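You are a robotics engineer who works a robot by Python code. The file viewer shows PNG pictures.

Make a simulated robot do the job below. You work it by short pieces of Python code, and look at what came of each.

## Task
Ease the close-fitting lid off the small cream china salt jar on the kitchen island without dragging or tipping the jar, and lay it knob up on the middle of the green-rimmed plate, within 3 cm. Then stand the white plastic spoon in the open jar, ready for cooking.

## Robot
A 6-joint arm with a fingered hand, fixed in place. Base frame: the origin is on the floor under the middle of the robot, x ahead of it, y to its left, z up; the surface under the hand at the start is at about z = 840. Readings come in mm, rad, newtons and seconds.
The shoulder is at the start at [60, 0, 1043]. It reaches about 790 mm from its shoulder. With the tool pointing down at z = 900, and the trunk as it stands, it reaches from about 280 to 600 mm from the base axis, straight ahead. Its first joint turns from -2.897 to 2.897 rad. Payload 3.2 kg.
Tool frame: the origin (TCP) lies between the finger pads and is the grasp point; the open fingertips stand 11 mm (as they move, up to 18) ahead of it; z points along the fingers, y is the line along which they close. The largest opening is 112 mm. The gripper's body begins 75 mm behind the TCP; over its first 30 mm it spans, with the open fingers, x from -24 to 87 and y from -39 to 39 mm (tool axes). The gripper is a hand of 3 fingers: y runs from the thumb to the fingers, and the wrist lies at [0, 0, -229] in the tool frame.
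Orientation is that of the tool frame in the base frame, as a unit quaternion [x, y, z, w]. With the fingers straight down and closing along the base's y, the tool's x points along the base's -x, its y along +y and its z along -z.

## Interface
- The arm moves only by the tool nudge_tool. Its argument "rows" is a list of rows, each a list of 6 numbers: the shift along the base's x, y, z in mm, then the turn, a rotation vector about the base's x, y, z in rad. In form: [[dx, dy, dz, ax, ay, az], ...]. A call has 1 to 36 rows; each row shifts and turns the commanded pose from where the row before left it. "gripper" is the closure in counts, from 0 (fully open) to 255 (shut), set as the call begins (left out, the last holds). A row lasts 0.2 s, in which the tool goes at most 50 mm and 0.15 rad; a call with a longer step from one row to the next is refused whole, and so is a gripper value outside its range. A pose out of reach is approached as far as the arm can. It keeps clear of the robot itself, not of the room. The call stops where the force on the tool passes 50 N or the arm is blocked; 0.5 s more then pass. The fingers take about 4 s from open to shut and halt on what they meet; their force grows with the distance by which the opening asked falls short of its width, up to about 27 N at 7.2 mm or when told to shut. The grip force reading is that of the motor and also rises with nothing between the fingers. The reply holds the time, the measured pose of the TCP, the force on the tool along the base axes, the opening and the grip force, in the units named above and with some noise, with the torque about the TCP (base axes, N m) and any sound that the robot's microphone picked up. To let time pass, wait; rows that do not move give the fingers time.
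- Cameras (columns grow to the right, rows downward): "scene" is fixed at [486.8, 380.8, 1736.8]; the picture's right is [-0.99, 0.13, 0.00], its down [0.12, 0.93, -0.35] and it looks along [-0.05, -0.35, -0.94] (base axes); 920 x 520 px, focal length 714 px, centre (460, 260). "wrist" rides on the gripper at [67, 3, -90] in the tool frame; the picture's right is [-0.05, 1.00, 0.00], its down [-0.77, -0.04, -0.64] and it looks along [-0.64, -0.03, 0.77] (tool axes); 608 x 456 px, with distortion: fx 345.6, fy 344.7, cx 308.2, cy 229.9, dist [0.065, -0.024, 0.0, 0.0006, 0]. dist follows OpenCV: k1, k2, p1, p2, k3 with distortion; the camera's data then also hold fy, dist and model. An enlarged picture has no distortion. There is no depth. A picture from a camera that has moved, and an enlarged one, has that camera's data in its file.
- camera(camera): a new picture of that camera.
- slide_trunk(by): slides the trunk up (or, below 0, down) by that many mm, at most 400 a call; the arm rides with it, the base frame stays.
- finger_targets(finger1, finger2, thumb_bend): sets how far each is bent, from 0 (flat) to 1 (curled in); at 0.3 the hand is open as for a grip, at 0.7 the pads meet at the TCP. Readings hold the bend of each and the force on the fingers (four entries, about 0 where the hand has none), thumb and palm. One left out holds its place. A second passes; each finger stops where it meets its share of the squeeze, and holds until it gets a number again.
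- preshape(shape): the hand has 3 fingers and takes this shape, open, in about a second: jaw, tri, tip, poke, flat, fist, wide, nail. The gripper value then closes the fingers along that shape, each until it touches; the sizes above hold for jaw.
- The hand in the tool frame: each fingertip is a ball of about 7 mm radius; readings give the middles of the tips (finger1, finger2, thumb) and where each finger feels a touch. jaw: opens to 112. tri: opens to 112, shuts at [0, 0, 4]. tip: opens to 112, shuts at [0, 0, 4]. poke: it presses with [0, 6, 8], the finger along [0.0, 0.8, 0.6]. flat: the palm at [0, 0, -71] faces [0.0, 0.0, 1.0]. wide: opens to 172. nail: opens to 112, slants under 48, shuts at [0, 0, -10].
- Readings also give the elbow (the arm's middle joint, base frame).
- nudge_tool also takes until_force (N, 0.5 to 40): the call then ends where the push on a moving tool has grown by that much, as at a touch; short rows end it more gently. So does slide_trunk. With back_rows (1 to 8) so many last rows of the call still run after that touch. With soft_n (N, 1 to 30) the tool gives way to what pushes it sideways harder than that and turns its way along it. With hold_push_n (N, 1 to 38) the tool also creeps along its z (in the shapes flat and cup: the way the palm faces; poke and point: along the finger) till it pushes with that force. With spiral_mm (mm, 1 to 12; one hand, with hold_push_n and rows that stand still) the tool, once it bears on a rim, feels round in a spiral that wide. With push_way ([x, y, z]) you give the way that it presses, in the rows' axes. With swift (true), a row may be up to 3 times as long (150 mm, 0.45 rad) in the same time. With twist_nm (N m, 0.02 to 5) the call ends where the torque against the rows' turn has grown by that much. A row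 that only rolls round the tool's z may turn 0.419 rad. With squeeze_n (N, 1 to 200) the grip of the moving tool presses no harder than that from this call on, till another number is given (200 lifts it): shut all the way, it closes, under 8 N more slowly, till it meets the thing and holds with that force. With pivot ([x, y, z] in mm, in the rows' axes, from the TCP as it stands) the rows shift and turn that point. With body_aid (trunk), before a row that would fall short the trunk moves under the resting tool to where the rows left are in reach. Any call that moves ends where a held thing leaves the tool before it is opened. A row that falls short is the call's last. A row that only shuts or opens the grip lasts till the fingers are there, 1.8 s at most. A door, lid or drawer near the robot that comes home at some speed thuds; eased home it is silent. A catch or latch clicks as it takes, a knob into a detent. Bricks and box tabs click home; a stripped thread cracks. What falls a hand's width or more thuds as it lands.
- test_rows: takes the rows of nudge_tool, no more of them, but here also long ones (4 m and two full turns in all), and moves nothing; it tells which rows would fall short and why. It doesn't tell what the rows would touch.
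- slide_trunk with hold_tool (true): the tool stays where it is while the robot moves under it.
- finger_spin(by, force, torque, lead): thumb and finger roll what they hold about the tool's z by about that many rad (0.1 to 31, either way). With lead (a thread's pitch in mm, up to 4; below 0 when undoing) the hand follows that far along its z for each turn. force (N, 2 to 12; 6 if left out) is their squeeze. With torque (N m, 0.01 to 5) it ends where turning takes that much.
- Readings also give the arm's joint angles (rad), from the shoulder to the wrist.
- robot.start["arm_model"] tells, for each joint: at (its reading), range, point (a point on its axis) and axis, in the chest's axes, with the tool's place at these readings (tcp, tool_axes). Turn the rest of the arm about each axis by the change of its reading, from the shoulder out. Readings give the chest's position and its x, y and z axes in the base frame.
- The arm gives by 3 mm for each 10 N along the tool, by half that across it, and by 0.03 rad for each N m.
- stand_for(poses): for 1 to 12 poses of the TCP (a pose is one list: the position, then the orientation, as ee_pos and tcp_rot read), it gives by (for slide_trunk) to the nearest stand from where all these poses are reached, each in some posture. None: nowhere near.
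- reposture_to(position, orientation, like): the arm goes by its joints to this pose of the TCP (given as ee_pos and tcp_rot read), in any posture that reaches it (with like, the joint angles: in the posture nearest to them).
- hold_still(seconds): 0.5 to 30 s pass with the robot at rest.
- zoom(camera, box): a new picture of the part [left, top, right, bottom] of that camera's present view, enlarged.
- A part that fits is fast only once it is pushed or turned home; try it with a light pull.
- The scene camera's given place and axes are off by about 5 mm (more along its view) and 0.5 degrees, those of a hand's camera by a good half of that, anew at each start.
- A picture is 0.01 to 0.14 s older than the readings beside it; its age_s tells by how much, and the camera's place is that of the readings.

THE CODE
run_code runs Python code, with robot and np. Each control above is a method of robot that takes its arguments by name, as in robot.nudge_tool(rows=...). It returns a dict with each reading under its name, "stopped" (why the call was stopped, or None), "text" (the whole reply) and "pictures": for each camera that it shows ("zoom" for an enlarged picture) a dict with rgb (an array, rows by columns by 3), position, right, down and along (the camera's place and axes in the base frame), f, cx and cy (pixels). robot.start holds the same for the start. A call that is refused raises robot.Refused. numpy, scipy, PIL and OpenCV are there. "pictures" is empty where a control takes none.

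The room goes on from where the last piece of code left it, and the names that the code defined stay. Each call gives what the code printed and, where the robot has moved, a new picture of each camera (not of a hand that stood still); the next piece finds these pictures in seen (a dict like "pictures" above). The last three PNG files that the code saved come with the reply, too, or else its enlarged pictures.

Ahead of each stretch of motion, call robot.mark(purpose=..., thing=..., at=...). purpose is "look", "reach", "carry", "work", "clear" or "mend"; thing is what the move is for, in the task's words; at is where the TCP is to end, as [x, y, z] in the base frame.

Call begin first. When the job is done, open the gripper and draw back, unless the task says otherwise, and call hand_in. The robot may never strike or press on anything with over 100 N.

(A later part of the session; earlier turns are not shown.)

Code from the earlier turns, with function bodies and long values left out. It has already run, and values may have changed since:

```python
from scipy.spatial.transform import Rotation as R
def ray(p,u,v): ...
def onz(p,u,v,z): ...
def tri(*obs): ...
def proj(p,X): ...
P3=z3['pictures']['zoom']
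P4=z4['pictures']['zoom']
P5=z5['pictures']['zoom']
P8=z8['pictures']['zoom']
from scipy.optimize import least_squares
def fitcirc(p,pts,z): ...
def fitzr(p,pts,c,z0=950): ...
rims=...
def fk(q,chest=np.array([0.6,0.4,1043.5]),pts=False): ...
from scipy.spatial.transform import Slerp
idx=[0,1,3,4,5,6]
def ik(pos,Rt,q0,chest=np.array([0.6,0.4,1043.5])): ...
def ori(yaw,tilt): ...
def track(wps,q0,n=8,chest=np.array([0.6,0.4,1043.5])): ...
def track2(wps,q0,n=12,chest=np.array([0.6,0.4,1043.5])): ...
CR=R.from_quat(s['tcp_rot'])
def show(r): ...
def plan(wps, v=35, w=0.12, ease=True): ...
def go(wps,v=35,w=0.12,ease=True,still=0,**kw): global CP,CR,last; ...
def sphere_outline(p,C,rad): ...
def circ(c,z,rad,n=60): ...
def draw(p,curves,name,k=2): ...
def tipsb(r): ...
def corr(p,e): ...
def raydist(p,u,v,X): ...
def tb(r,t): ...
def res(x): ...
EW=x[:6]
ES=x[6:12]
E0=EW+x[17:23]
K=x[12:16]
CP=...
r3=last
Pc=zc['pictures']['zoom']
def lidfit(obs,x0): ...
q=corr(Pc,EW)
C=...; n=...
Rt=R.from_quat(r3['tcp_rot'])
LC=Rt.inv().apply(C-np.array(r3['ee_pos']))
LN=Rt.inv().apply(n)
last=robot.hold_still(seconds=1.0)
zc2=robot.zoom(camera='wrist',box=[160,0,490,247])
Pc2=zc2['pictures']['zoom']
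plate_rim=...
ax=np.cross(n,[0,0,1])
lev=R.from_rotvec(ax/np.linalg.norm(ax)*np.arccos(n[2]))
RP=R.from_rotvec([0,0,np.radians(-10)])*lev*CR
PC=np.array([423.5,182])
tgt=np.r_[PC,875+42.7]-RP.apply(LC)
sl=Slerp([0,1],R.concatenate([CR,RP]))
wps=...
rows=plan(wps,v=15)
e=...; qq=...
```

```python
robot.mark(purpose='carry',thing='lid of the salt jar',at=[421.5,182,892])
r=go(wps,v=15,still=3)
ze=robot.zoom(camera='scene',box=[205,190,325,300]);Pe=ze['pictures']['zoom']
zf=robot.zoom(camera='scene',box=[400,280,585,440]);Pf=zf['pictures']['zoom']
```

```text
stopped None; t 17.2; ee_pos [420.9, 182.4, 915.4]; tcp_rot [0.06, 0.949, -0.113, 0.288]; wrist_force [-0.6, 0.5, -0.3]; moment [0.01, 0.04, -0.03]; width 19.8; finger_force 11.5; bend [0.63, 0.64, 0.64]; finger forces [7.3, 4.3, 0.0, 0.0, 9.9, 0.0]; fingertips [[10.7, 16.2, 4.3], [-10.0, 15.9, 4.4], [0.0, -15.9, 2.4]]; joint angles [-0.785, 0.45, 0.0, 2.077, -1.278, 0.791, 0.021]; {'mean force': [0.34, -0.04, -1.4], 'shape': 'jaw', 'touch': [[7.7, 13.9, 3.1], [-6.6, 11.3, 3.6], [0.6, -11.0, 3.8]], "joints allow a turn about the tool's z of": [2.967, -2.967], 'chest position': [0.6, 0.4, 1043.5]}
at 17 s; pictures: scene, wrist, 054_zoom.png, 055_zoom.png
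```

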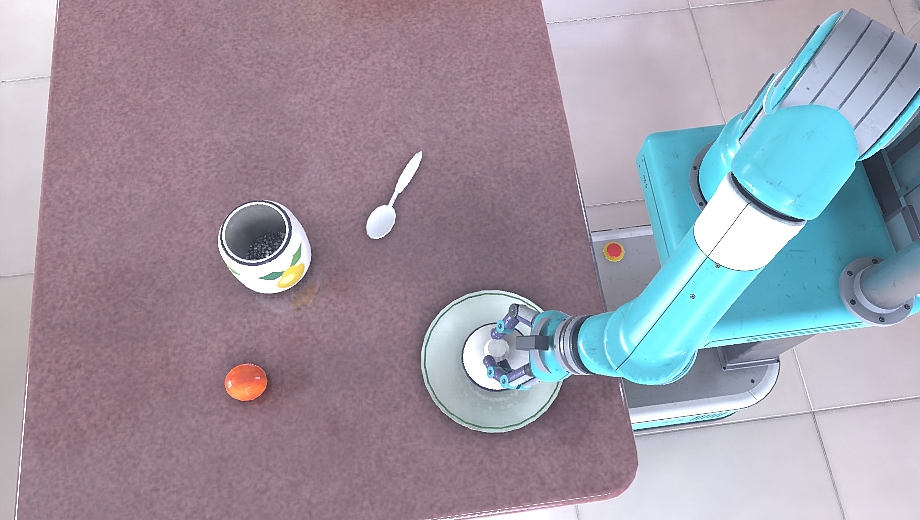

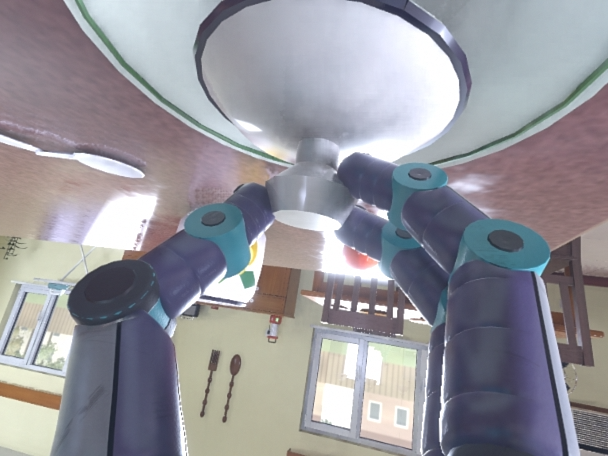

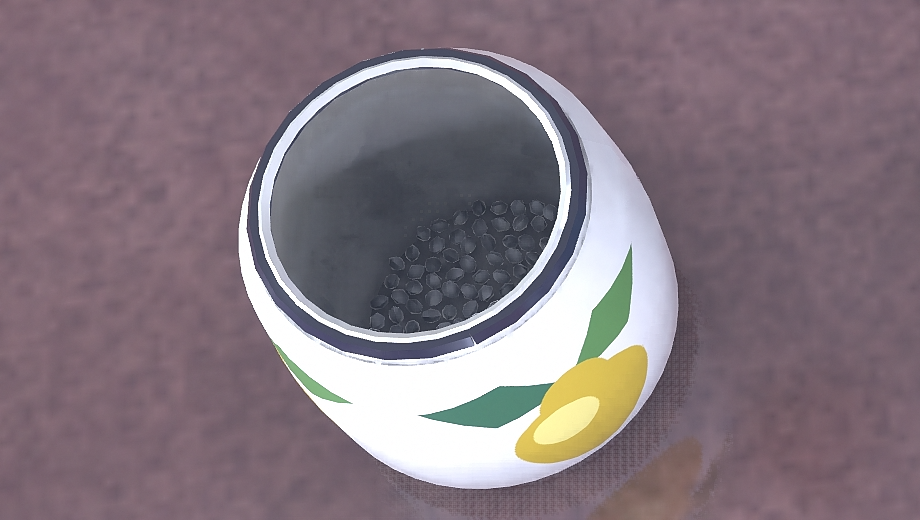

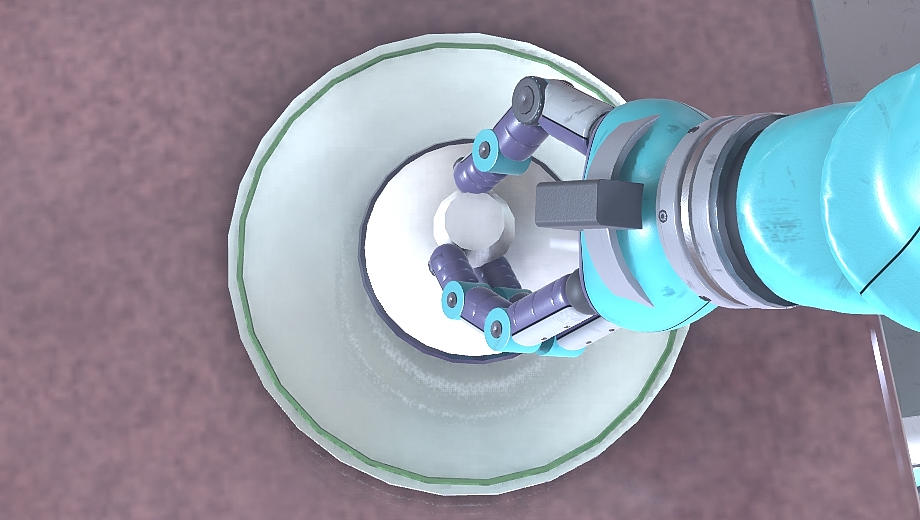

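```python
W4=seen['wrist'];r4=last
zg=robot.zoom(camera='wrist',box=[0,100,160,220]);Pg=zg['pictures']['zoom']
robot.mark(purpose='carry',thing='lid of the salt jar',at=[421.5,182,892])
rows=[[0,0,-4,0,0,0]]*2+[[0,0,-2,0,0,0]]*12
last=robot.nudge_tool(rows=rows,until_force=1.8);show(last);print(last['text'][:300])
```

```text
stopped stopped in row 11: the force on the tool changed by as much as was asked; the commanded pose now lies on the row's line, as far along as the tool got; t 19.9; ee_pos [421.5, 182.2, 894.3]; tcp_rot [0.06, 0.949, -0.113, 0.288]; wrist_force [-0.4, -0.1, -0.3]; moment [0.0, -0.03, 0.01]; width 20.2; finger_force 12.5; bend [0.63, 0.64, 0.63]; finger forces [7.6, 5.0, 0.0, 0.0, 10.3, 0.0]; fingertips [[10.7, 16.2, 4.3], [-10.0, 15.9, 4.4], [0.0, -15.9, 2.4]]; joint angles [-0.787, 0.508, 0.0, 2.091, -1.349, 0.754, 0.134]; {'shape': 'jaw', 'touch': [[6.8, 13.2, 2.0], [-7.1, 11.9, 5.2], [1.0, -10.8, 3.8]], "joints allow a turn about the tool's z of": [2.793, -3.142], 'chest position': [0.6, 0.5, 1043.5], 'stopped in row 11': "the force on the tool changed by as much as was asked; the commanded pose now lies on the row's line, as far along as the tool got"}
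t: 19.9
ee_pos: [421.5, 182.2, 894.3]
tcp_rot: [0.06, 0.949, -0.113, 0.288]
wrist_force: [-0.4, -0.1, -0.3]
moment: [0.0, -0.03, 0.01]
width: 20.2
finger_force: 12.5
shape: jaw
bend: [0.63, 0.64, 0.63]
finger forces: [7.6, 5.0, 0.0, 0.0, 10.3, 0.0]
fingertips: [[10.7, 16.2, 4.3], [-10.0, 15.9, 4.4],
at 20 s; pictures: scene, wrist, 057_zoom.png
```

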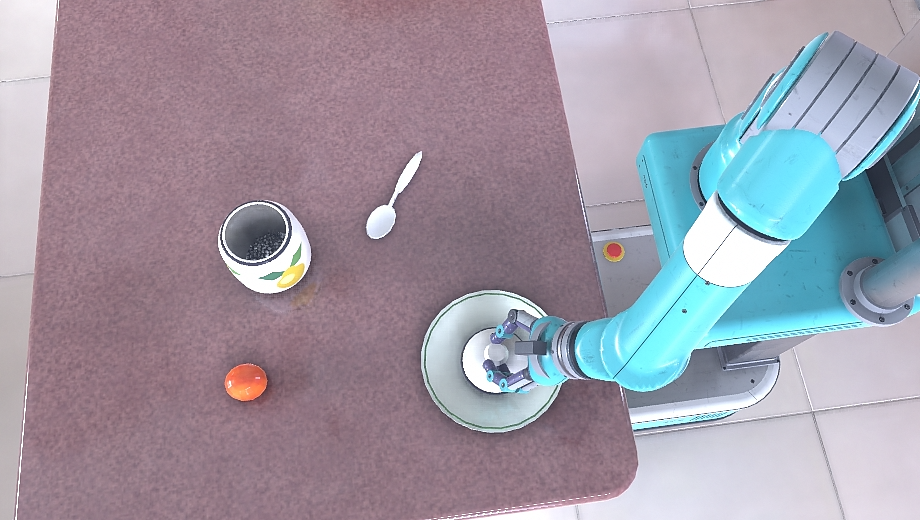

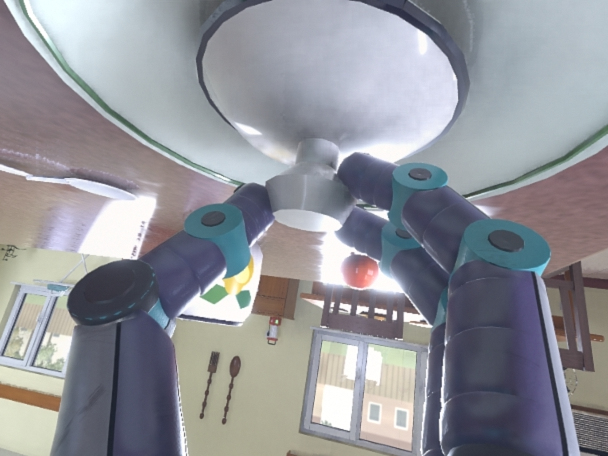

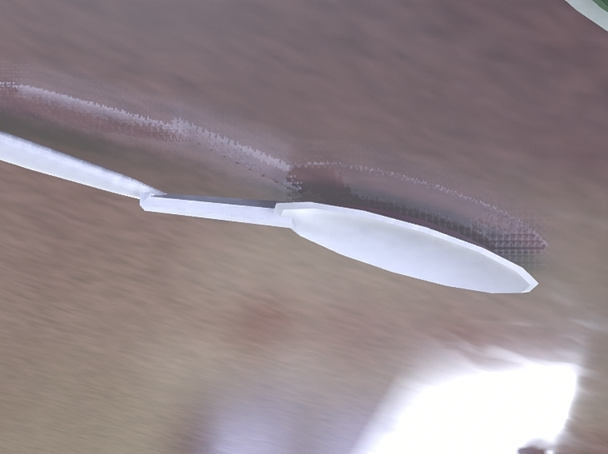

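```python
CP=np.array(last['ee_pos'],float)
robot.mark(purpose='clear',thing='lid of the salt jar',at=[410,180,940])
last=robot.nudge_tool(rows=[[0]*6]*2,gripper=165);show(last)
last=robot.preshape(shape='nail');show(last)
q=corr(Pe,ES)
inner=[(271,225),(285,155),(335,95),(400,69),(460,70),(520,100),(553,150),(560,200),(540,260),(490,308),(430,331),(370,330),(315,305),(283,265)]
print('inner',fitzr(q,inner,K[:2],940),fitcirc(q,inner,939.5))
gr=[(368,322),(372,298),(390,260),(416,232),(455,210),(478,200),(518,199),(548,204)]
print('grains',fitzr(q,gr,K[:2],870))
print('neck1',tri((corr(P3,ES),458,244),(corr(P4,E0),303,241),(corr(Pg,EW),147,203)))
print('neck2',tri((corr(P3,ES),424,312),(corr(P4,E0),388,273),(corr(Pg,EW),290,218)))
print('end',tri((corr(P3,ES),347,447),(corr(P4,E0),539,349),(corr(Pg,EW),535,288)))
T0=np.array([479.4,-131.3,842.3]);T1=np.array([561.1,-6.4,844.2]);d=(T1-T0)[:2];print(np.linalg.norm(d),np.degrees(np.arctan2(d[1],d[0])));d/=np.linalg.norm(d);pn=np.array([-d[1],d[0]])
for u,v in [(88,105),(75,134),(160,133),(140,178),(237,175),(213,217),(302,220),(286,246)]:
    X=onz(corr(P4,E0),u,v,843+ (u-53)/250*4.5)[:2]-T0[:2];print(round(X@d,1),round(X@pn,1))
```

```text
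stopped None; t 21.4; ee_pos [421.5, 182.1, 894.5]; tcp_rot [0.06, 0.949, -0.113, 0.288]; wrist_force [-0.5, -0.7, 0.1]; moment [0.0, 0.0, 0.03]; width 39.5; finger_force 0.0; bend [0.56, 0.56, 0.56]; finger forces [0.0, 0.0, 0.0, 0.1, 0.1, 0.0]; fingertips [[10.0, 27.5, 3.8], [-10.6, 25.6, 4.2], [0.2, -27.8, 3.2]]; joint angles [-0.785, 0.506, 0.0, 2.091, -1.349, 0.754, 0.134]; {'mean force': [0.1, 0.0, -0.02], 'shape': 'jaw', "joints allow a turn about the tool's z of": [2.793, -3.142], 'chest position': [0.6, 0.4, 1043.5]}
stopped None; t 22.2; ee_pos [421.5, 182.2, 894.5]; tcp_rot [0.06, 0.949, -0.113, 0.288]; wrist_force [-0.8, -0.4, -0.5]; moment [0.03, -0.02, -0.02]; width 111.6; finger_force 0.0; bend [0.31, 0.3, 0.32]; finger forces [0.1, 0.0, 0.0, 0.0, 0.0, 0.1]; fingertips [[9.8, 62.6, 5.1], [-10.4, 62.2, 4.7], [-0.7, -62.6, 3.8]]; joint angles [-0.785, 0.506, 0.0, 2.091, -1.349, 0.754, 0.134]; {'shape': 'nail', 'chest position': [0.6, 0.4, 1043.5]}
inner (array([937.378,  37.036]), np.float64(0.5410986492695145)) (array([691.542,   8.338,  36.939]), np.float64(0.5443947205316775))
grains (array([853.398,  35.778]), np.float64(0.6066612218525691))
neck1 (array([519.778, -69.521, 849.002]), [0.2, 0.5, 0.5])
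neck2 (array([533.29 , -48.388, 844.583]), [0.8, 0.3, 0.8])
end (array([560.874,  -5.998, 845.473]), [0.2, 0.6, 0.4])
149.24778055301195 56.810366066182794
8.2 5.4
7.6 -4.6
27.5 8.3
27.1 -7.3
49.9 8.2
48.7 -7.5
70.6 5.3
69.8 -4.8
at 22 s; pictures: scene, wrist
```

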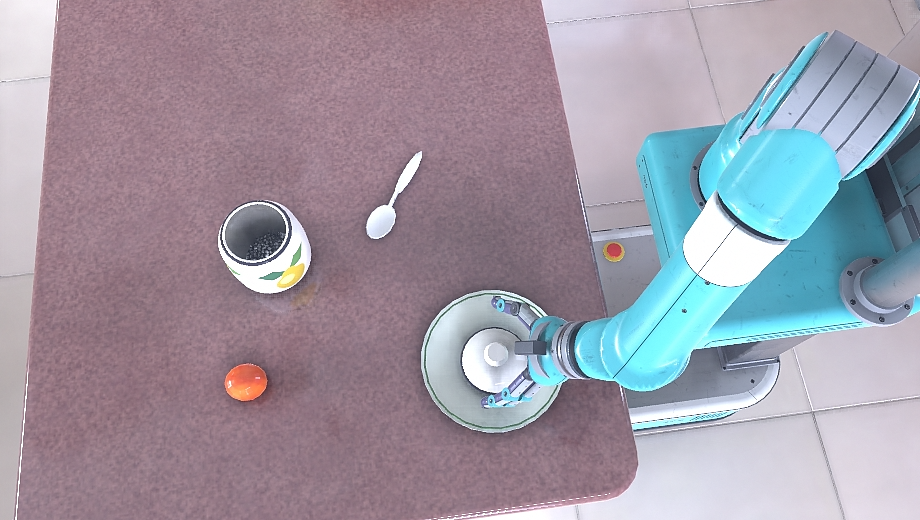

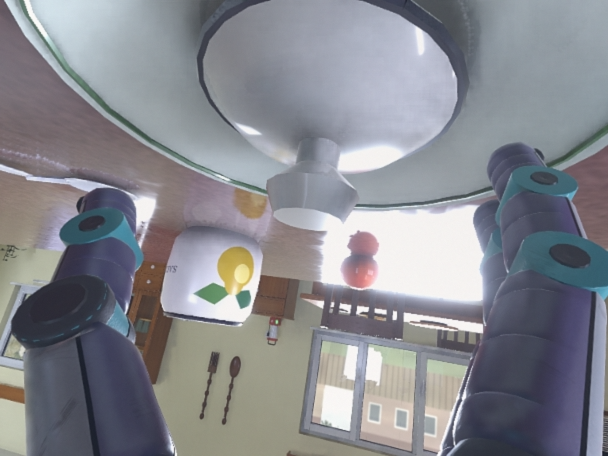

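```python
RS=ori(-123.2,0);G=T0[:2]+32*d+0.4*pn
sl=Slerp([0,1],R.concatenate([CR,RS]))
wps=[(CP+[-8,0,28],sl(.03)),(CP+[-6,-25,52],sl(.15)),([450,50,945],sl(.55)),([485,-70,915],sl(.92)),([*G,880],RS)]
rows=plan(wps,v=35,w=0.135);print(len(rows),robot.test_rows(rows=rows)['text'])
robot.mark(purpose='reach',thing='white plastic spoon',at=[*G,842])
r=go(wps,v=35,w=0.135,gripper=191);print(tipsb(r))
```

```text
18 every row is in reach
fingertips at the last pose, as now bent (base frame): [[553.0, -130.0, 875.0], [542.0, -147.0, 875.0], [443.0, -71.0, 875.0]]
stopped None; t 26.2; ee_pos [496.3, -105.4, 877.9]; tcp_rot [0.88, 0.475, -0.001, 0.0]; wrist_force [-0.1, -0.4, 0.1]; moment [-0.03, 0.0, -0.01]; width 30.4; finger_force 0.0; bend [0.64, 0.64, 0.5]; finger forces [0.1, 0.1, 0.1, 0.0, 0.1, 0.0]; fingertips [[9.7, 20.7, -9.8], [-10.2, 20.7, -9.5], [0.1, -22.0, -11.0]]; joint angles [0.237, 0.728, 0.0, 1.504, -0.288, 1.066, 0.054]; {'shape': 'nail', "joints allow a turn about the tool's z of": [2.967, -2.967], 'chest position': [0.7, 0.2, 1043.5]}
[[ 518.945 -108.641  887.663]
 [ 508.024 -125.277  887.398]
 [ 477.983  -93.233  888.921]]
at 26 s; pictures: scene, wrist
```

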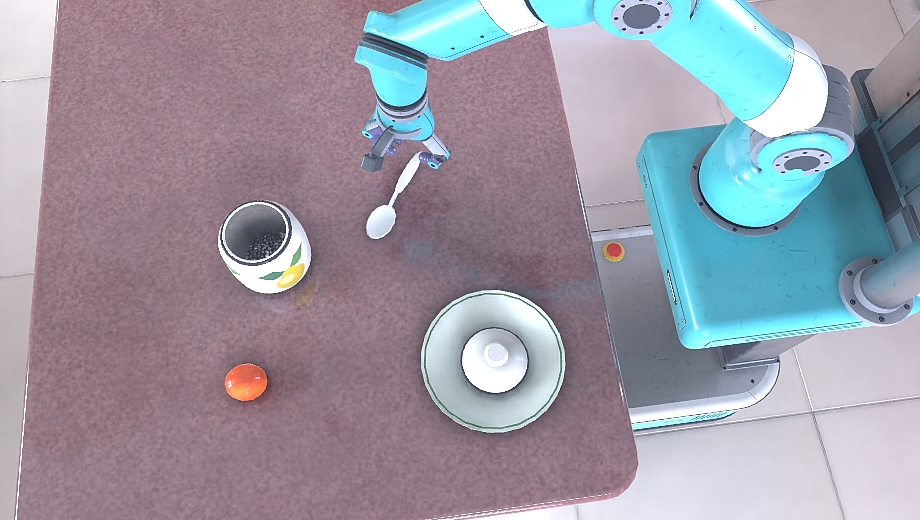

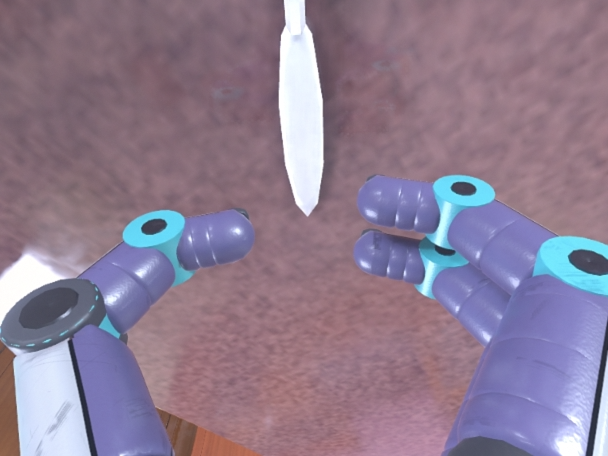

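```python
r5=last;W5=seen['wrist'];q=corr(W5,EW)
a,e1=tri((corr(P3,ES),564,70),(corr(P4,E0),53,105),(q,307.5,216));b,e2=tri((corr(P3,ES),458,244),(corr(P4,E0),303,241),(corr(Pg,EW),147,203),(q,296,31))
print(a,e1,b,e2)
Rt=R.from_quat(r5['tcp_rot'])
for X in (onz(q,307.5,216,a[2]),onz(q,296,31,b[2])): print(Rt.inv().apply(X-np.array(r5['ee_pos'])))
print(CP)
zh=robot.zoom(camera='wrist',box=[180,60,440,290])
```

```text
[ 479.    -130.191  843.016] [0.6, 0.9, 1.4] [519.225 -68.895 849.622] [0.5, 0.8, 0.6, 0.9]
[-28.898  -1.753  34.936]
[43.196 -1.7   28.204]
[ 496.582 -104.301  880.   ]
at 26 s; pictures: 066_zoom.png
```

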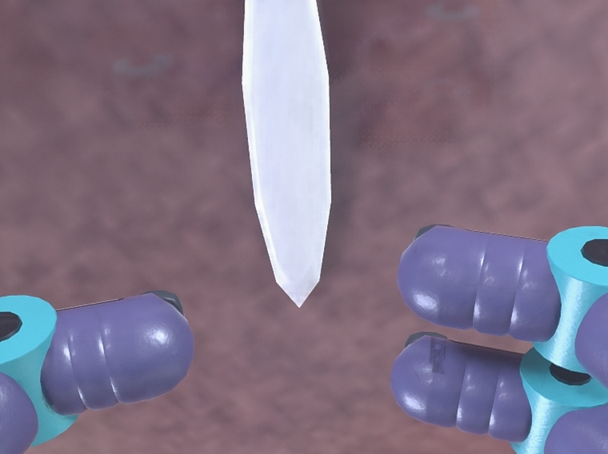

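```python
tg=CP+RS.apply([5,-1,0]);tg[2]=845
robot.mark(purpose='reach',thing='white plastic spoon',at=[tg[0],tg[1],838])
r=go([(tg,RS)],v=12,gripper=198)
last=robot.nudge_tool(rows=[[0,0,-1.5,0,0,0]]*8,until_force=2.5);show(last)
zh=robot.zoom(camera='wrist',box=[180,100,440,330])
```

```text
stopped None; t 27.5; ee_pos [497.6, -98.6, 844.4]; tcp_rot [0.879, 0.476, 0.0, 0.0]; wrist_force [-0.9, 0.7, 0.6]; moment [0.02, 0.02, 0.0]; width 23.6; finger_force 0.0; bend [0.67, 0.66, 0.5]; finger forces [0.0, 0.1, 0.0, 0.0, 0.0, 0.0]; fingertips [[10.1, 19.6, -9.5], [-10.0, 18.2, -8.7], [-0.3, -19.7, -9.7]]; joint angles [0.223, 0.794, 0.0, 1.527, -0.257, 0.958, 0.103]; {'shape': 'nail', "joints allow a turn about the tool's z of": [2.793, -2.967], 'chest position': [0.7, 0.3, 1043.5]}
stopped stopped in row 7: the force on the tool changed by as much as was asked; the commanded pose now lies on the row's line, as far along as the tool got; t 29.5; ee_pos [497.7, -99.8, 837.9]; tcp_rot [0.879, 0.476, 0.0, 0.0]; wrist_force [0.0, 0.9, -0.1]; moment [-0.02, -0.01, 0.02]; width 25.1; finger_force 0.0; bend [0.66, 0.66, 0.5]; finger forces [0.1, 0.5, 0.0, 0.1, 0.2, 0.0]; fingertips [[9.8, 19.1, -9.3], [-10.2, 18.9, -10.1], [-0.3, -19.7, -9.7]]; joint angles [0.223, 0.808, 0.0, 1.531, -0.25, 0.937, 0.11]; {'shape': 'nail', 'touch': [None, [-9.1, 14.4, -3.2], None], "joints allow a turn about the tool's z of": [2.793, -3.142], 'chest position': [0.5, 0.3, 1043.5], 'stopped in row 7': "the force on the tool changed by as much as was asked; the commanded pose now lies on the row's line, as far along as the tool got"}
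at 29 s; pictures: scene, wrist, 069_zoom.png
```

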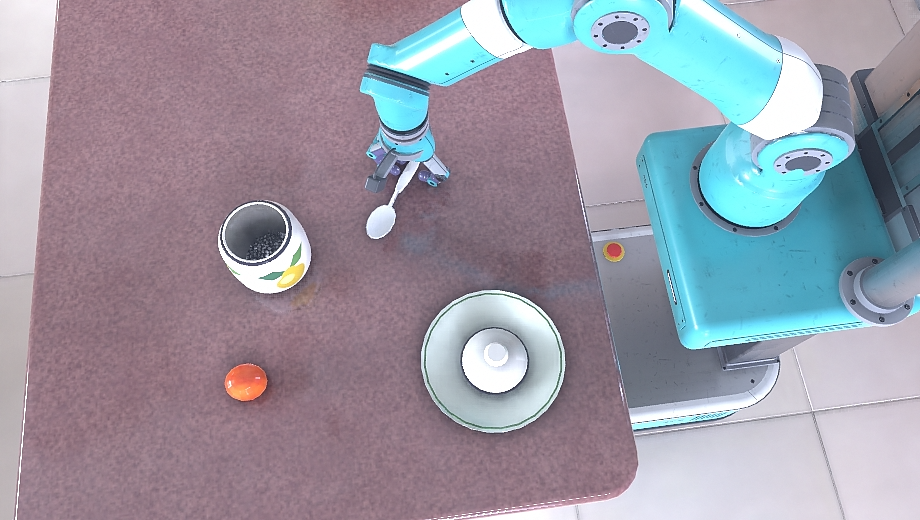

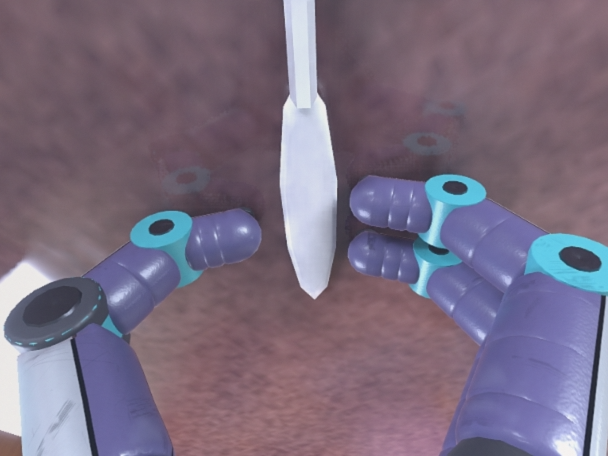

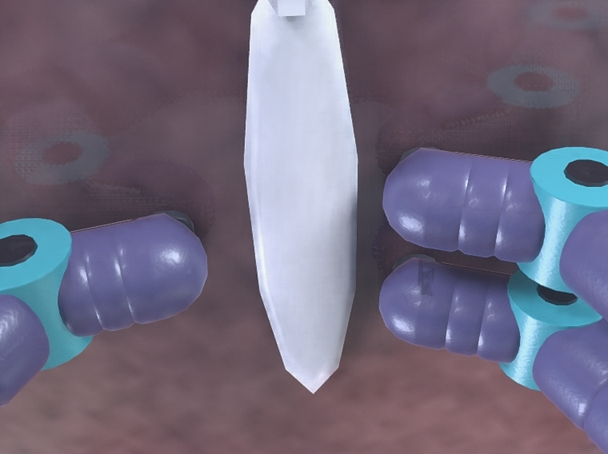

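```python
last=robot.nudge_tool(rows=[[0]*6]*3,gripper=255,squeeze_n=5,hold_push_n=2);show(last)
zh=robot.zoom(camera='wrist',box=[180,100,440,330])
```

```text
stopped None; t 31.2; ee_pos [497.6, -98.8, 836.6]; tcp_rot [0.879, 0.476, 0.0, 0.0]; wrist_force [0.5, -0.1, 2.0]; moment [0.04, 0.02, -0.02]; width 8.6; finger_force 4.6; bend [0.73, 0.74, 0.91]; finger forces [3.2, 2.4, 0.0, 0.0, 4.1, 0.0]; fingertips [[10.3, 9.4, -9.5], [-10.0, 8.6, -10.4], [0.1, -12.5, -11.3]]; joint angles [0.223, 0.81, 0.0, 1.531, -0.25, 0.934, 0.11]; {'mean force': [0.41, 0.36, 1.58], 'shape': 'nail', 'touch': [[10.3, 5.3, -8.5], [-9.8, 5.6, -8.7], [0.7, -8.5, -10.5]], "joints allow a turn about the tool's z of": [2.793, -3.142], 'chest position': [0.5, 0.4, 1043.5]}
at 31 s; pictures: scene, wrist, 072_zoom.png
```

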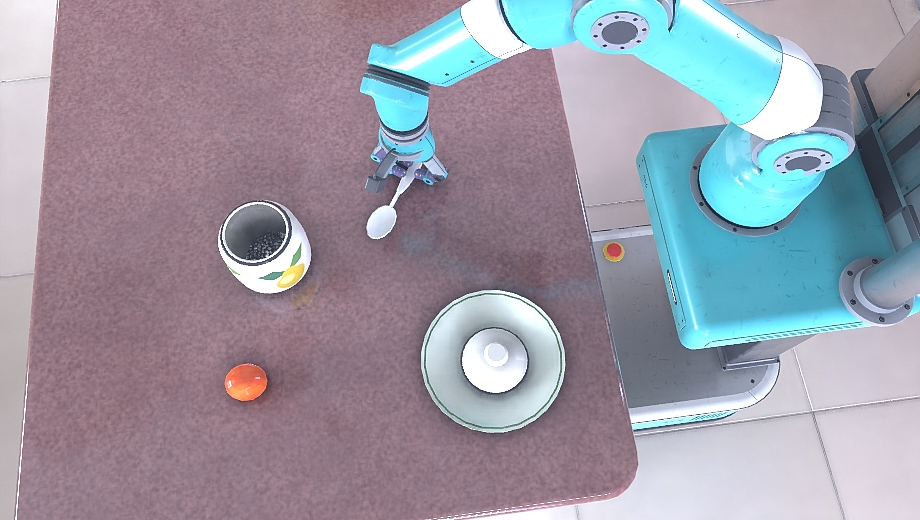

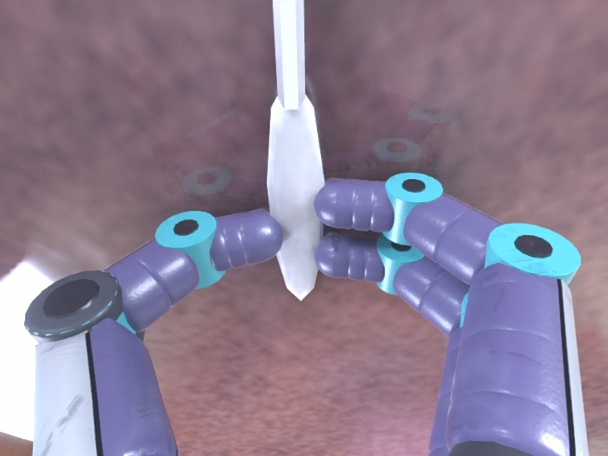

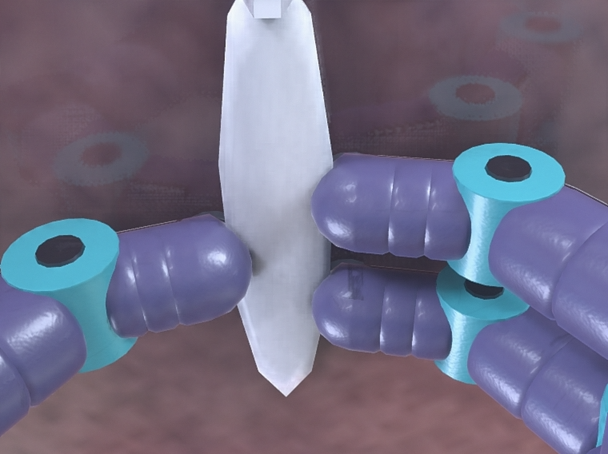

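```python
CP=np.array([497.9,-98.8,836.6]);CR=RS
robot.mark(purpose='carry',thing='white plastic spoon',at=[700,0,1075])
r=go([(CP+[0,0,48],RS)],v=8,ease=False)
zh=robot.zoom(camera='wrist',box=[120,0,500,310]);Ph=zh['pictures']['zoom']
zi=robot.zoom(camera='scene',box=[335,115,460,235]);Pi=zi['pictures']['zoom']
```

```text
stopped None; t 32.8; ee_pos [496.9, -100.4, 884.4]; tcp_rot [0.879, 0.476, 0.0, 0.0]; wrist_force [-0.1, -0.5, -0.4]; moment [-0.02, 0.03, -0.02]; width 7.7; finger_force 5.0; bend [0.73, 0.73, 0.91]; finger forces [1.4, 2.2, 0.0, 0.1, 3.3, 0.0]; fingertips [[9.7, 8.6, -9.2], [-10.0, 8.6, -10.4], [0.1, -12.5, -11.3]]; joint angles [0.223, 0.716, 0.0, 1.504, -0.293, 1.08, 0.065]; {'shape': 'nail', 'touch': [[12.9, 4.2, -3.9], [-9.9, 3.0, -10.1], [-1.7, -8.1, -7.6]], "joints allow a turn about the tool's z of": [2.967, -2.967], 'chest position': [0.6, 0.3, 1043.5]}
at 33 s; pictures: scene, wrist, 075_zoom.png, 076_zoom.png
```

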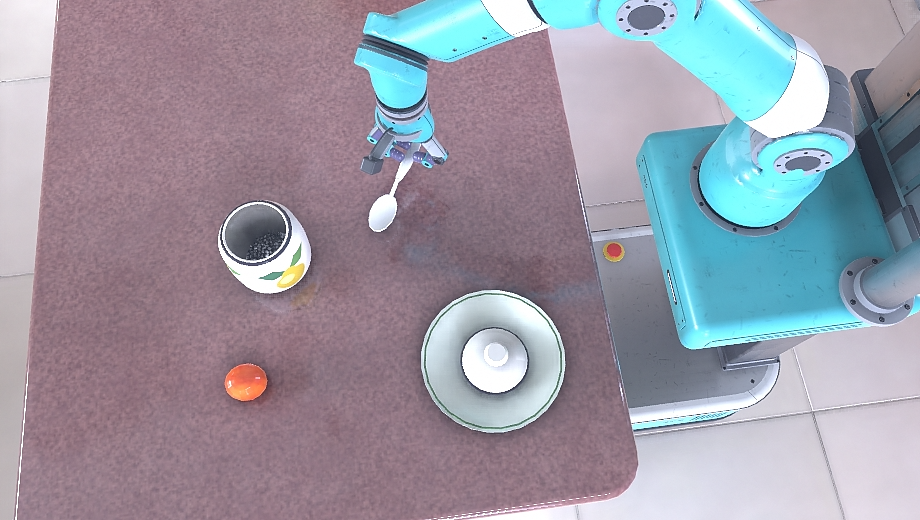

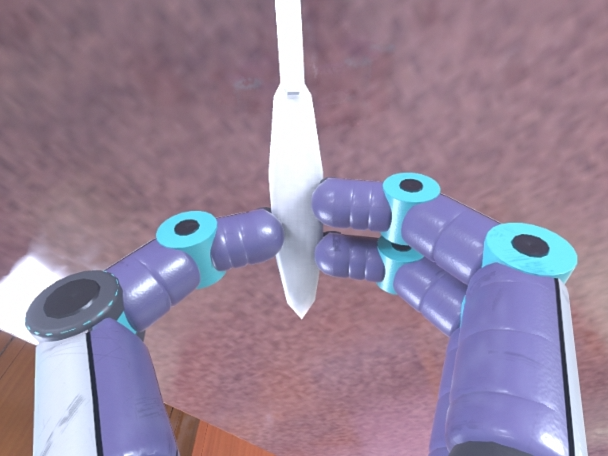

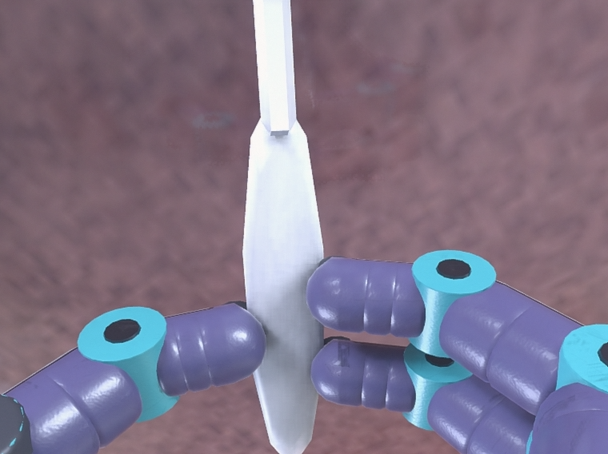

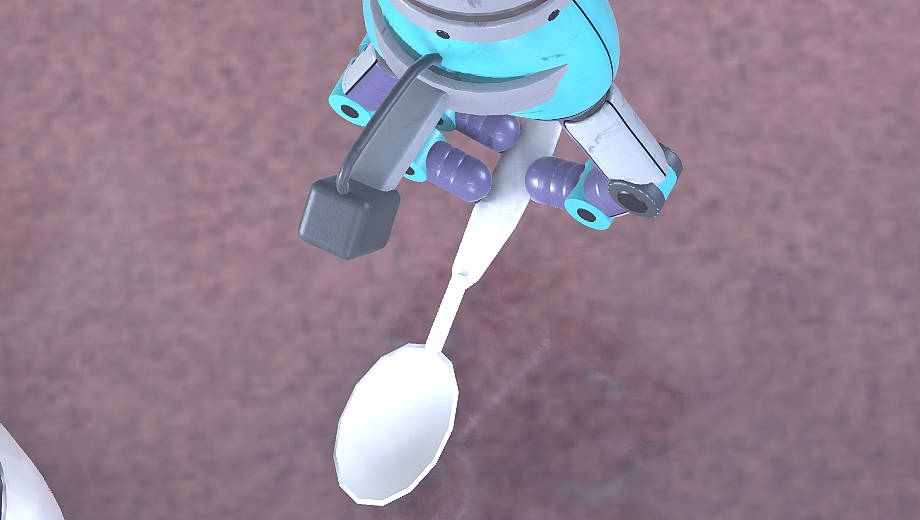

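```python
r6=last;W6=seen['wrist']
M=np.array([[479.2,-130.8,842.7],[519.6,-69.3,849.2],[533.1,-48.3,845.0],[561.0,-6.1,845.0]])
def spfit(obs,p0,r0):
    c=M[0]+(M[1]-M[0])*34/74
    def pts(x): return x[:3]+(R.from_rotvec(x[3:])*r0).apply(M-c)
    def f(x):
        X=pts(x);return np.r_[np.concatenate([raydist(p,u,v,X[i]) for i,p,u,v in obs]),x[3:]*1.0]
    r=least_squares(f,np.r_[p0,0,0,0]);return pts(r.x),np.abs(r.fun).max(),r.x[3:]
qs=corr(Pi,ES);qw=corr(W6,EW)
X,e,rv=spfit([(0,qw,302,319),(1,qw,292.5,90),(1,qs,462,277),(2,qs,432,352),(3,qs,360,504)],r6['ee_pos'],R.identity())
print(X,e,np.degrees(rv))
SP=R.from_quat(r6['tcp_rot']).inv().apply(X-np.array(r6['ee_pos']));print(SP)
```

```text
[[ 474.451 -128.907  896.064]
 [ 515.826  -68.535  886.069]
 [ 527.583  -48.171  876.689]
 [ 554.689   -6.932  865.56 ]] 0.7549924337037055 [-2.617 18.996 -1.453]
[[-36.142  -3.221 -11.664]
 [ 37.029  -1.564  -1.669]
 [ 60.508  -2.847   7.711]
 [109.857  -2.683  18.84 ]]
at 33 s; pictures: none, as the robot has not moved
```

```python
J=np.array([692.0,7.8]);YF=-30;TF=66
RF=ori(YF,TF);h=np.array([np.cos(np.radians(YF)),np.sin(np.radians(YF))])
above=np.r_[J-8*h,962]-RF.apply(SP[3]);print(above)
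from scipy.interpolate import CubicSpline
p0=CP.copy();c1=p0+[5,5,130];c2=above+[-90,-35,35]
wps=[]
for t in np.linspace(0,1,15)[1:]:
    p=(1-t)**3*p0+3*(1-t)**2*t*c1+3*(1-t)*t*t*c2+t**3*above
    wps.append((p,ori(-123.2+(YF+123.2)*t,TF*t)))
qq=r6['joint angles']
for p,rr in wps:
    qq,e=ik(p,rr,qq);E=p+rr.apply(SP[3]);Cm=p+rr.apply([87,0,-75])
    print(p.round(),'end r,z',round(np.linalg.norm(E[:2]-J)),round(E[2]),'cam',round(np.linalg.norm(Cm[:2]-J)),round(Cm[2]),qq[idx].round(2),round(e,1))
rows=plan(wps,v=22,w=0.1);print(len(rows),robot.test_rows(rows=rows)['text'])
```

```text
[ 710.205    0.388 1070.022]
[501. -97. 912.] end r,z 146 884 cam 151 979 [ 0.18  0.7   1.43 -0.43  1.22 -0.  ] 0.0
[507. -94. 938.] end r,z 152 901 cam 152 997 [ 0.13  0.69  1.35 -0.56  1.35 -0.09] 0.0
[515. -89. 962.] end r,z 156 917 cam 153 1013 [ 0.07  0.69  1.27 -0.68  1.46 -0.17] 0.0
[526. -83. 984.] end r,z 157 931 cam 154 1027 [ 0.02  0.69  1.19 -0.8   1.55 -0.27] 0.0
[ 540.  -76. 1005.] end r,z 155 944 cam 154 1039 [-0.03  0.71  1.11 -0.9   1.62 -0.35] 0.0
[ 555.  -69. 1023.] end r,z 150 955 cam 154 1048 [-0.08  0.72  1.05 -1.    1.65 -0.43] 0.0
[ 572.  -60. 1039.] end r,z 142 964 cam 152 1055 [-0.12  0.73  1.   -1.08  1.64 -0.49] 0.0
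[ 590.  -52. 1053.] end r,z 130 971 cam 149 1059 [-0.16  0.74  0.98 -1.14  1.6  -0.53] 0.0
[ 610.  -43. 1063.] end r,z 116 975 cam 144 1060 [-0.19  0.75  0.97 -1.19  1.52 -0.54] 0.0
[ 630.  -34. 1071.] end r,z 98 978 cam 136 1059 [-0.22  0.74  1.   -1.23  1.41 -0.52] 0.0
[ 650.  -25. 1076.] end r,z 78 978 cam 127 1054 [-0.23  0.74  1.04 -1.28  1.27 -0.47] 0.0
[ 670.  -16. 1078.] end r,z 56 976 cam 115 1046 [-0.24  0.74  1.1  -1.34  1.11 -0.39] 0.0
[ 691.   -7. 1076.] end r,z 32 970 cam 100 1035 [-0.23  0.74  1.17 -1.44  0.95 -0.26] 0.0
[ 710.    0. 1070.] end r,z 8 962 cam 84 1021 [-0.22  0.75  1.23 -1.61  0.79 -0.06] 0.0
22 every row is in reach
fingertips at the last pose, as now bent (base frame): [[702.0, 14.0, 1065.0], [709.0, 10.0, 1083.0], [694.0, -7.0, 1074.0]]
at 33 s; pictures: scene, wrist
```

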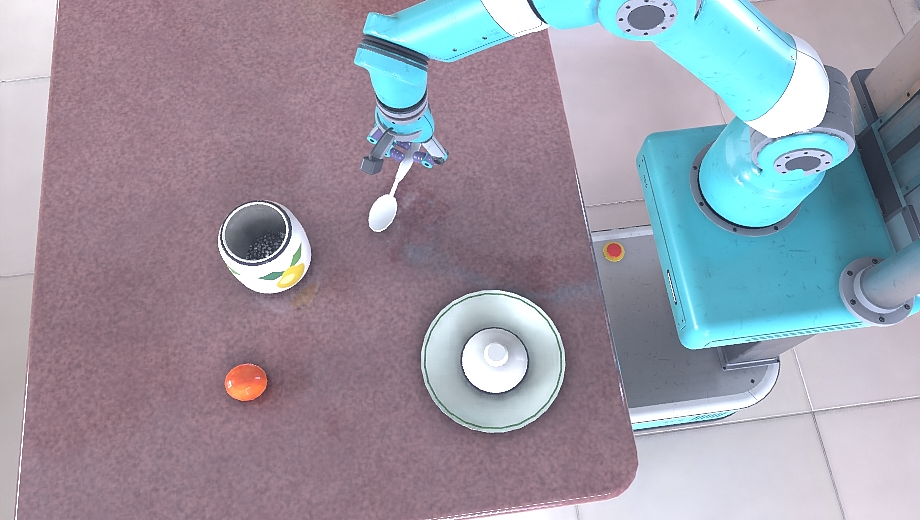

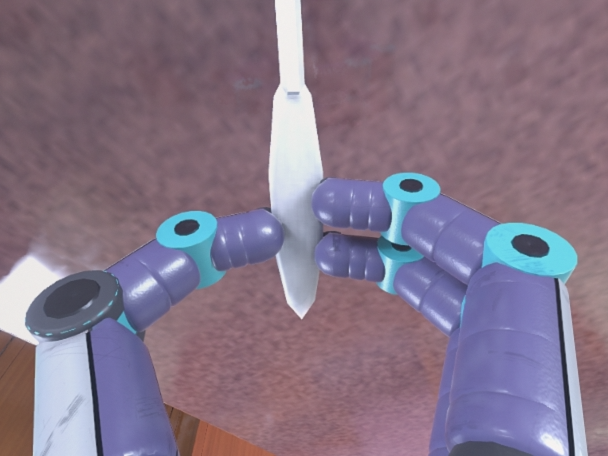

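```python
robot.mark(purpose='carry',thing='white plastic spoon',at=[710,0,958])
r=go(wps,v=22,w=0.1,still=2)
zi=robot.zoom(camera='scene',box=[165,140,330,300]);Pi=zi['pictures']['zoom']
```

```text
stopped None; t 37.8; ee_pos [708.9, -1.6, 1069.7]; tcp_rot [0.217, 0.81, -0.141, 0.526]; wrist_force [-0.2, -0.3, 0.1]; moment [0.02, -0.01, 0.01]; width 5.4; finger_force 4.5; bend [0.76, 0.74, 0.91]; finger forces [0.1, 3.5, 0.0, 0.0, 3.6, 0.1]; fingertips [[10.0, 6.1, -10.6], [-10.0, 8.6, -10.4], [0.3, -11.6, -9.5]]; joint angles [-0.218, 0.752, 0.0, 1.229, -1.606, 0.789, -0.063]; {'mean force': [0.14, -0.32, -0.62], 'shape': 'nail', 'touch': [None, [-6.8, 4.1, -6.0], [-4.8, -7.6, -3.1]], "joints allow a turn about the tool's z of": [2.967, -2.967], 'chest position': [0.6, 0.4, 1043.5]}
at 38 s; pictures: scene, wrist, 081_zoom.png
```

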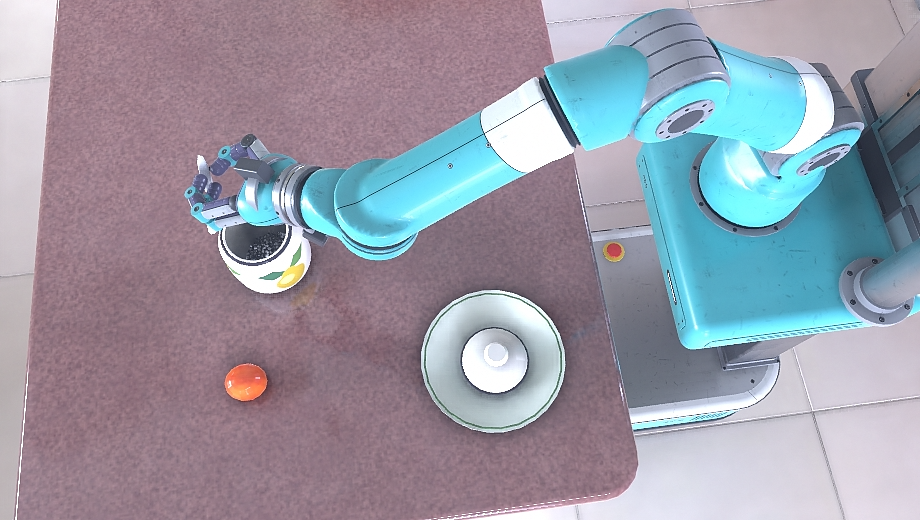

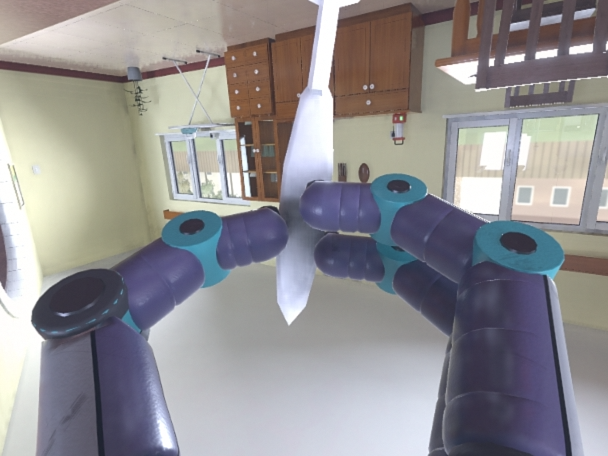

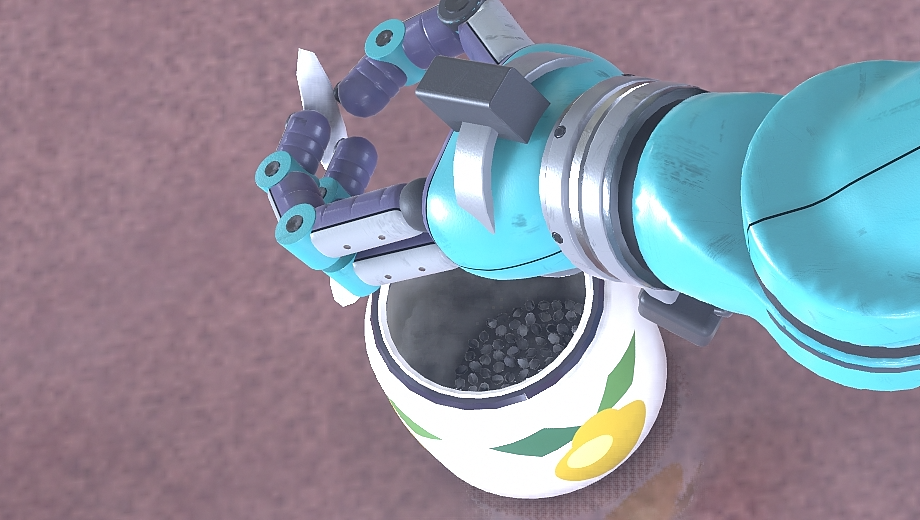

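```python
r7=last;W7=seen['wrist']
zh=robot.zoom(camera='wrist',box=[230,0,410,135]);Ph=zh['pictures']['zoom']
zj=robot.zoom(camera='scene',box=[160,148,270,240]);Pj=zj['pictures']['zoom']
qs=corr(Pi,ES);qw=corr(W7,EW)
r0=R.from_quat(r7['tcp_rot'])*RS.inv()
X,e,rv=spfit([(0,qw,289,325),(1,qw,317.5,92),(0,qs,299,48),(3,qs,346,305)],r7['ee_pos'],r0)
print(X,e,np.degrees(rv))
SP=R.from_quat(r7['tcp_rot']).inv().apply(X-np.array(r7['ee_pos']));print(SP)
print(proj(qw,X),proj(corr(Ph,EW),X),proj(corr(Pj,ES),X))
```

```text
[[ 703.571   -5.406 1107.339]
 [ 715.307    1.554 1034.741]
 [ 724.335    7.47  1011.842]
 [ 735.731   14.991  963.13 ]] 1.1294497341918543 [  1.275 -41.934  64.713]
[[-33.281  -5.966 -17.787]
 [ 30.32    5.94   17.847]
 [ 49.262  15.58   31.601]
 [ 91.276  27.799  56.993]]
[[ 289.71   326.006]
 [ 318.732   89.609]
 [ 350.586    0.959]
 [ 395.774 -213.861]] [[ 201.756 1094.377]
 [ 299.916  293.215]
 [ 405.247    3.876]
 [ 549.486 -685.619]] [[363.824  35.283]
 [431.677 261.508]
 [423.638 345.451]
 [445.661 484.423]]
at 38 s; pictures: 083_zoom.png, 084_zoom.png
```

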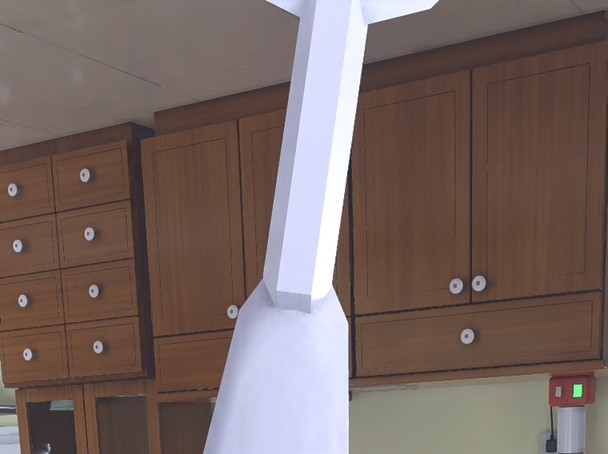

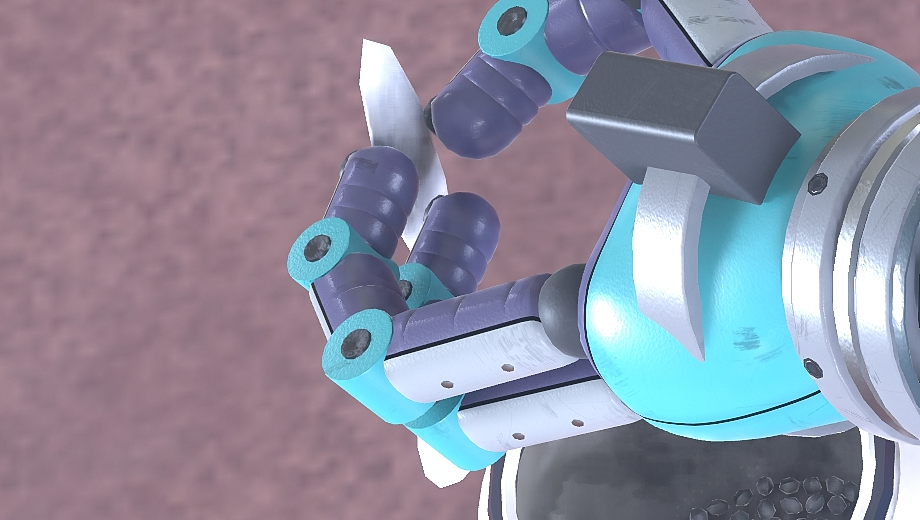

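```python
qh=corr(Ph,EW);qj=corr(Pj,ES)
X,e,rv=spfit([(0,qw,289,325),(1,qh,296,292),(2,qh,334,0),(0,qj,364,38),(3,qj,444,487)],r7['ee_pos'],r0)
print(X,e,np.degrees(rv))
SP=R.from_quat(r7['tcp_rot']).inv().apply(X-np.array(r7['ee_pos']));print(SP)
a=X[0]-X[3];a/=np.linalg.norm(a);print(a,np.degrees(np.arccos(a[2])))
```

```text
[[ 703.47    -6.064 1106.732]
 [ 714.225    1.48  1034.041]
 [ 723.844    5.708 1011.009]
 [ 735.301   12.362  962.185]] 3.7055848089225023 [ -1.174 -40.049  45.753]
[[-32.825  -6.586 -17.319]
 [ 31.326   5.335  17.309]
 [ 49.838  13.809  32.356]
 [ 91.756  25.307  58.239]]
[-0.213 -0.124  0.969] 14.27614034892271
at 38 s; pictures: none, as the robot has not moved
```

```python
bowl_px=[(424,306),(402,303),(377,311),(349,335),(330,367),(323,400),(329,430),(347,447),(373,450),(402,440),(428,416),(447,381),(453,348),(447,323),(434,310)]
BW=np.array([onz(corr(P3,ES),u,v,845) for u,v in bowl_px])
BWd=np.concatenate([np.linspace(a,b,12) for a,b in zip(BW[:-1],BW[1:])])
c=M[0]+(M[1]-M[0])*34/74
def tf(x,Y): return x[:3]+(R.from_rotvec(x[3:])*r0).apply(Y-c)
obs=[(0,qw,289,325),(1,qh,296,292),(2,qh,334,0),(0,qj,364,38)]
sil=[(444,488),(424,474),(417,443),(462,481)]
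def f(x):
    X=tf(x,M);o=list(np.concatenate([raydist(p,u,v,X[i]) for i,p,u,v in obs]))
    B=proj(qj,tf(x,BWd))
    o+=[np.linalg.norm(B-np.array(sp),axis=1).min()/5 for sp in sil]
    return np.r_[o,x[3:]*.5]
for rv0 in ([0,-.3,0],[-.1,-.4,.2],[0,-.5,.5]):
    so=least_squares(f,np.r_[r7['ee_pos'],rv0]);X=tf(so.x,M);print(so.cost,np.abs(so.fun).max(),np.degrees(so.x[3:]),X[3])
SP=R.from_quat(r7['tcp_rot']).inv().apply(X-np.array(r7['ee_pos']));print(X,SP)
SB=R.from_quat(r7['tcp_rot']).inv().apply(tf(so.x,BW)-np.array(r7['ee_pos']))
draw(qj,[proj(qj,X),proj(qj,tf(so.x,BW))],'a.png',k=1)
a=X[0]-X[3];a/=np.linalg.norm(a);print(a,np.degrees(np.arccos(a[2])))
```

```text
1.694340481495491 0.9029741989515117 [ -6.592 -32.12    2.926] [729.333   8.525 961.449]
1.6961292013506237 0.8972247736406089 [ -6.603 -32.105   2.817] [729.296   8.548 961.47 ]
1.7057765870837802 0.8903163376401579 [ -6.582 -32.185   3.003] [729.457   8.533 961.45 ]
[[ 703.632   -5.575 1107.672]
 [ 711.596    3.723 1034.824]
 [ 719.925    3.917 1010.919]
 [ 729.457    8.533  961.45 ]] [[-33.641  -6.081 -17.796]
 [ 31.993   5.963  13.886]
 [ 50.937  10.298  30.111]
 [ 93.708  19.068  55.663]]
[-0.173 -0.095  0.98 ] 11.378745388809428
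at 38 s; pictures: a.png
```

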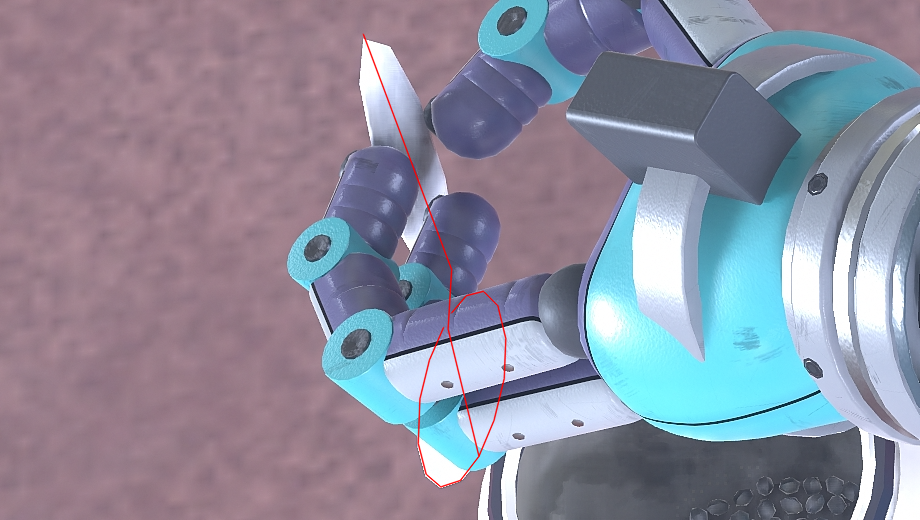

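```python
robot.mark(purpose='carry',thing='white plastic spoon',at=[678,1,958])
p0=CP.copy()
wps=[(p0+[-14,.5,-1],RF),(p0+[-26,1,-6],RF),(p0+[-32,1,-18],RF),(p0+[-33,1,-45],RF),(p0+[-32,1,-88],RF)]
r=go(wps,v=11)
zj=robot.zoom(camera='scene',box=[195,170,325,300]);Pj2=zj['pictures']['zoom']
```

```text
stopped None; t 40.4; ee_pos [677.9, 1.3, 982.3]; tcp_rot [0.217, 0.81, -0.141, 0.527]; wrist_force [-0.5, 1.1, 0.0]; moment [-0.02, 0.0, -0.01]; width 5.4; finger_force 5.4; bend [0.76, 0.74, 0.91]; finger forces [0.0, 3.4, 0.0, 0.0, 3.4, 0.1]; fingertips [[10.0, 6.1, -10.6], [-10.0, 8.6, -10.4], [0.3, -11.6, -9.5]]; joint angles [-0.237, 0.791, 0.0, 1.524, -2.012, 0.82, 0.454]; {'shape': 'nail', 'touch': [None, [-6.8, 4.0, -4.8], [-5.4, -8.5, -3.3]], "joints allow a turn about the tool's z of": [2.443, -3.491], 'chest position': [0.7, 0.4, 1043.5]}
at 40 s; pictures: scene, wrist, 086_zoom.png
```

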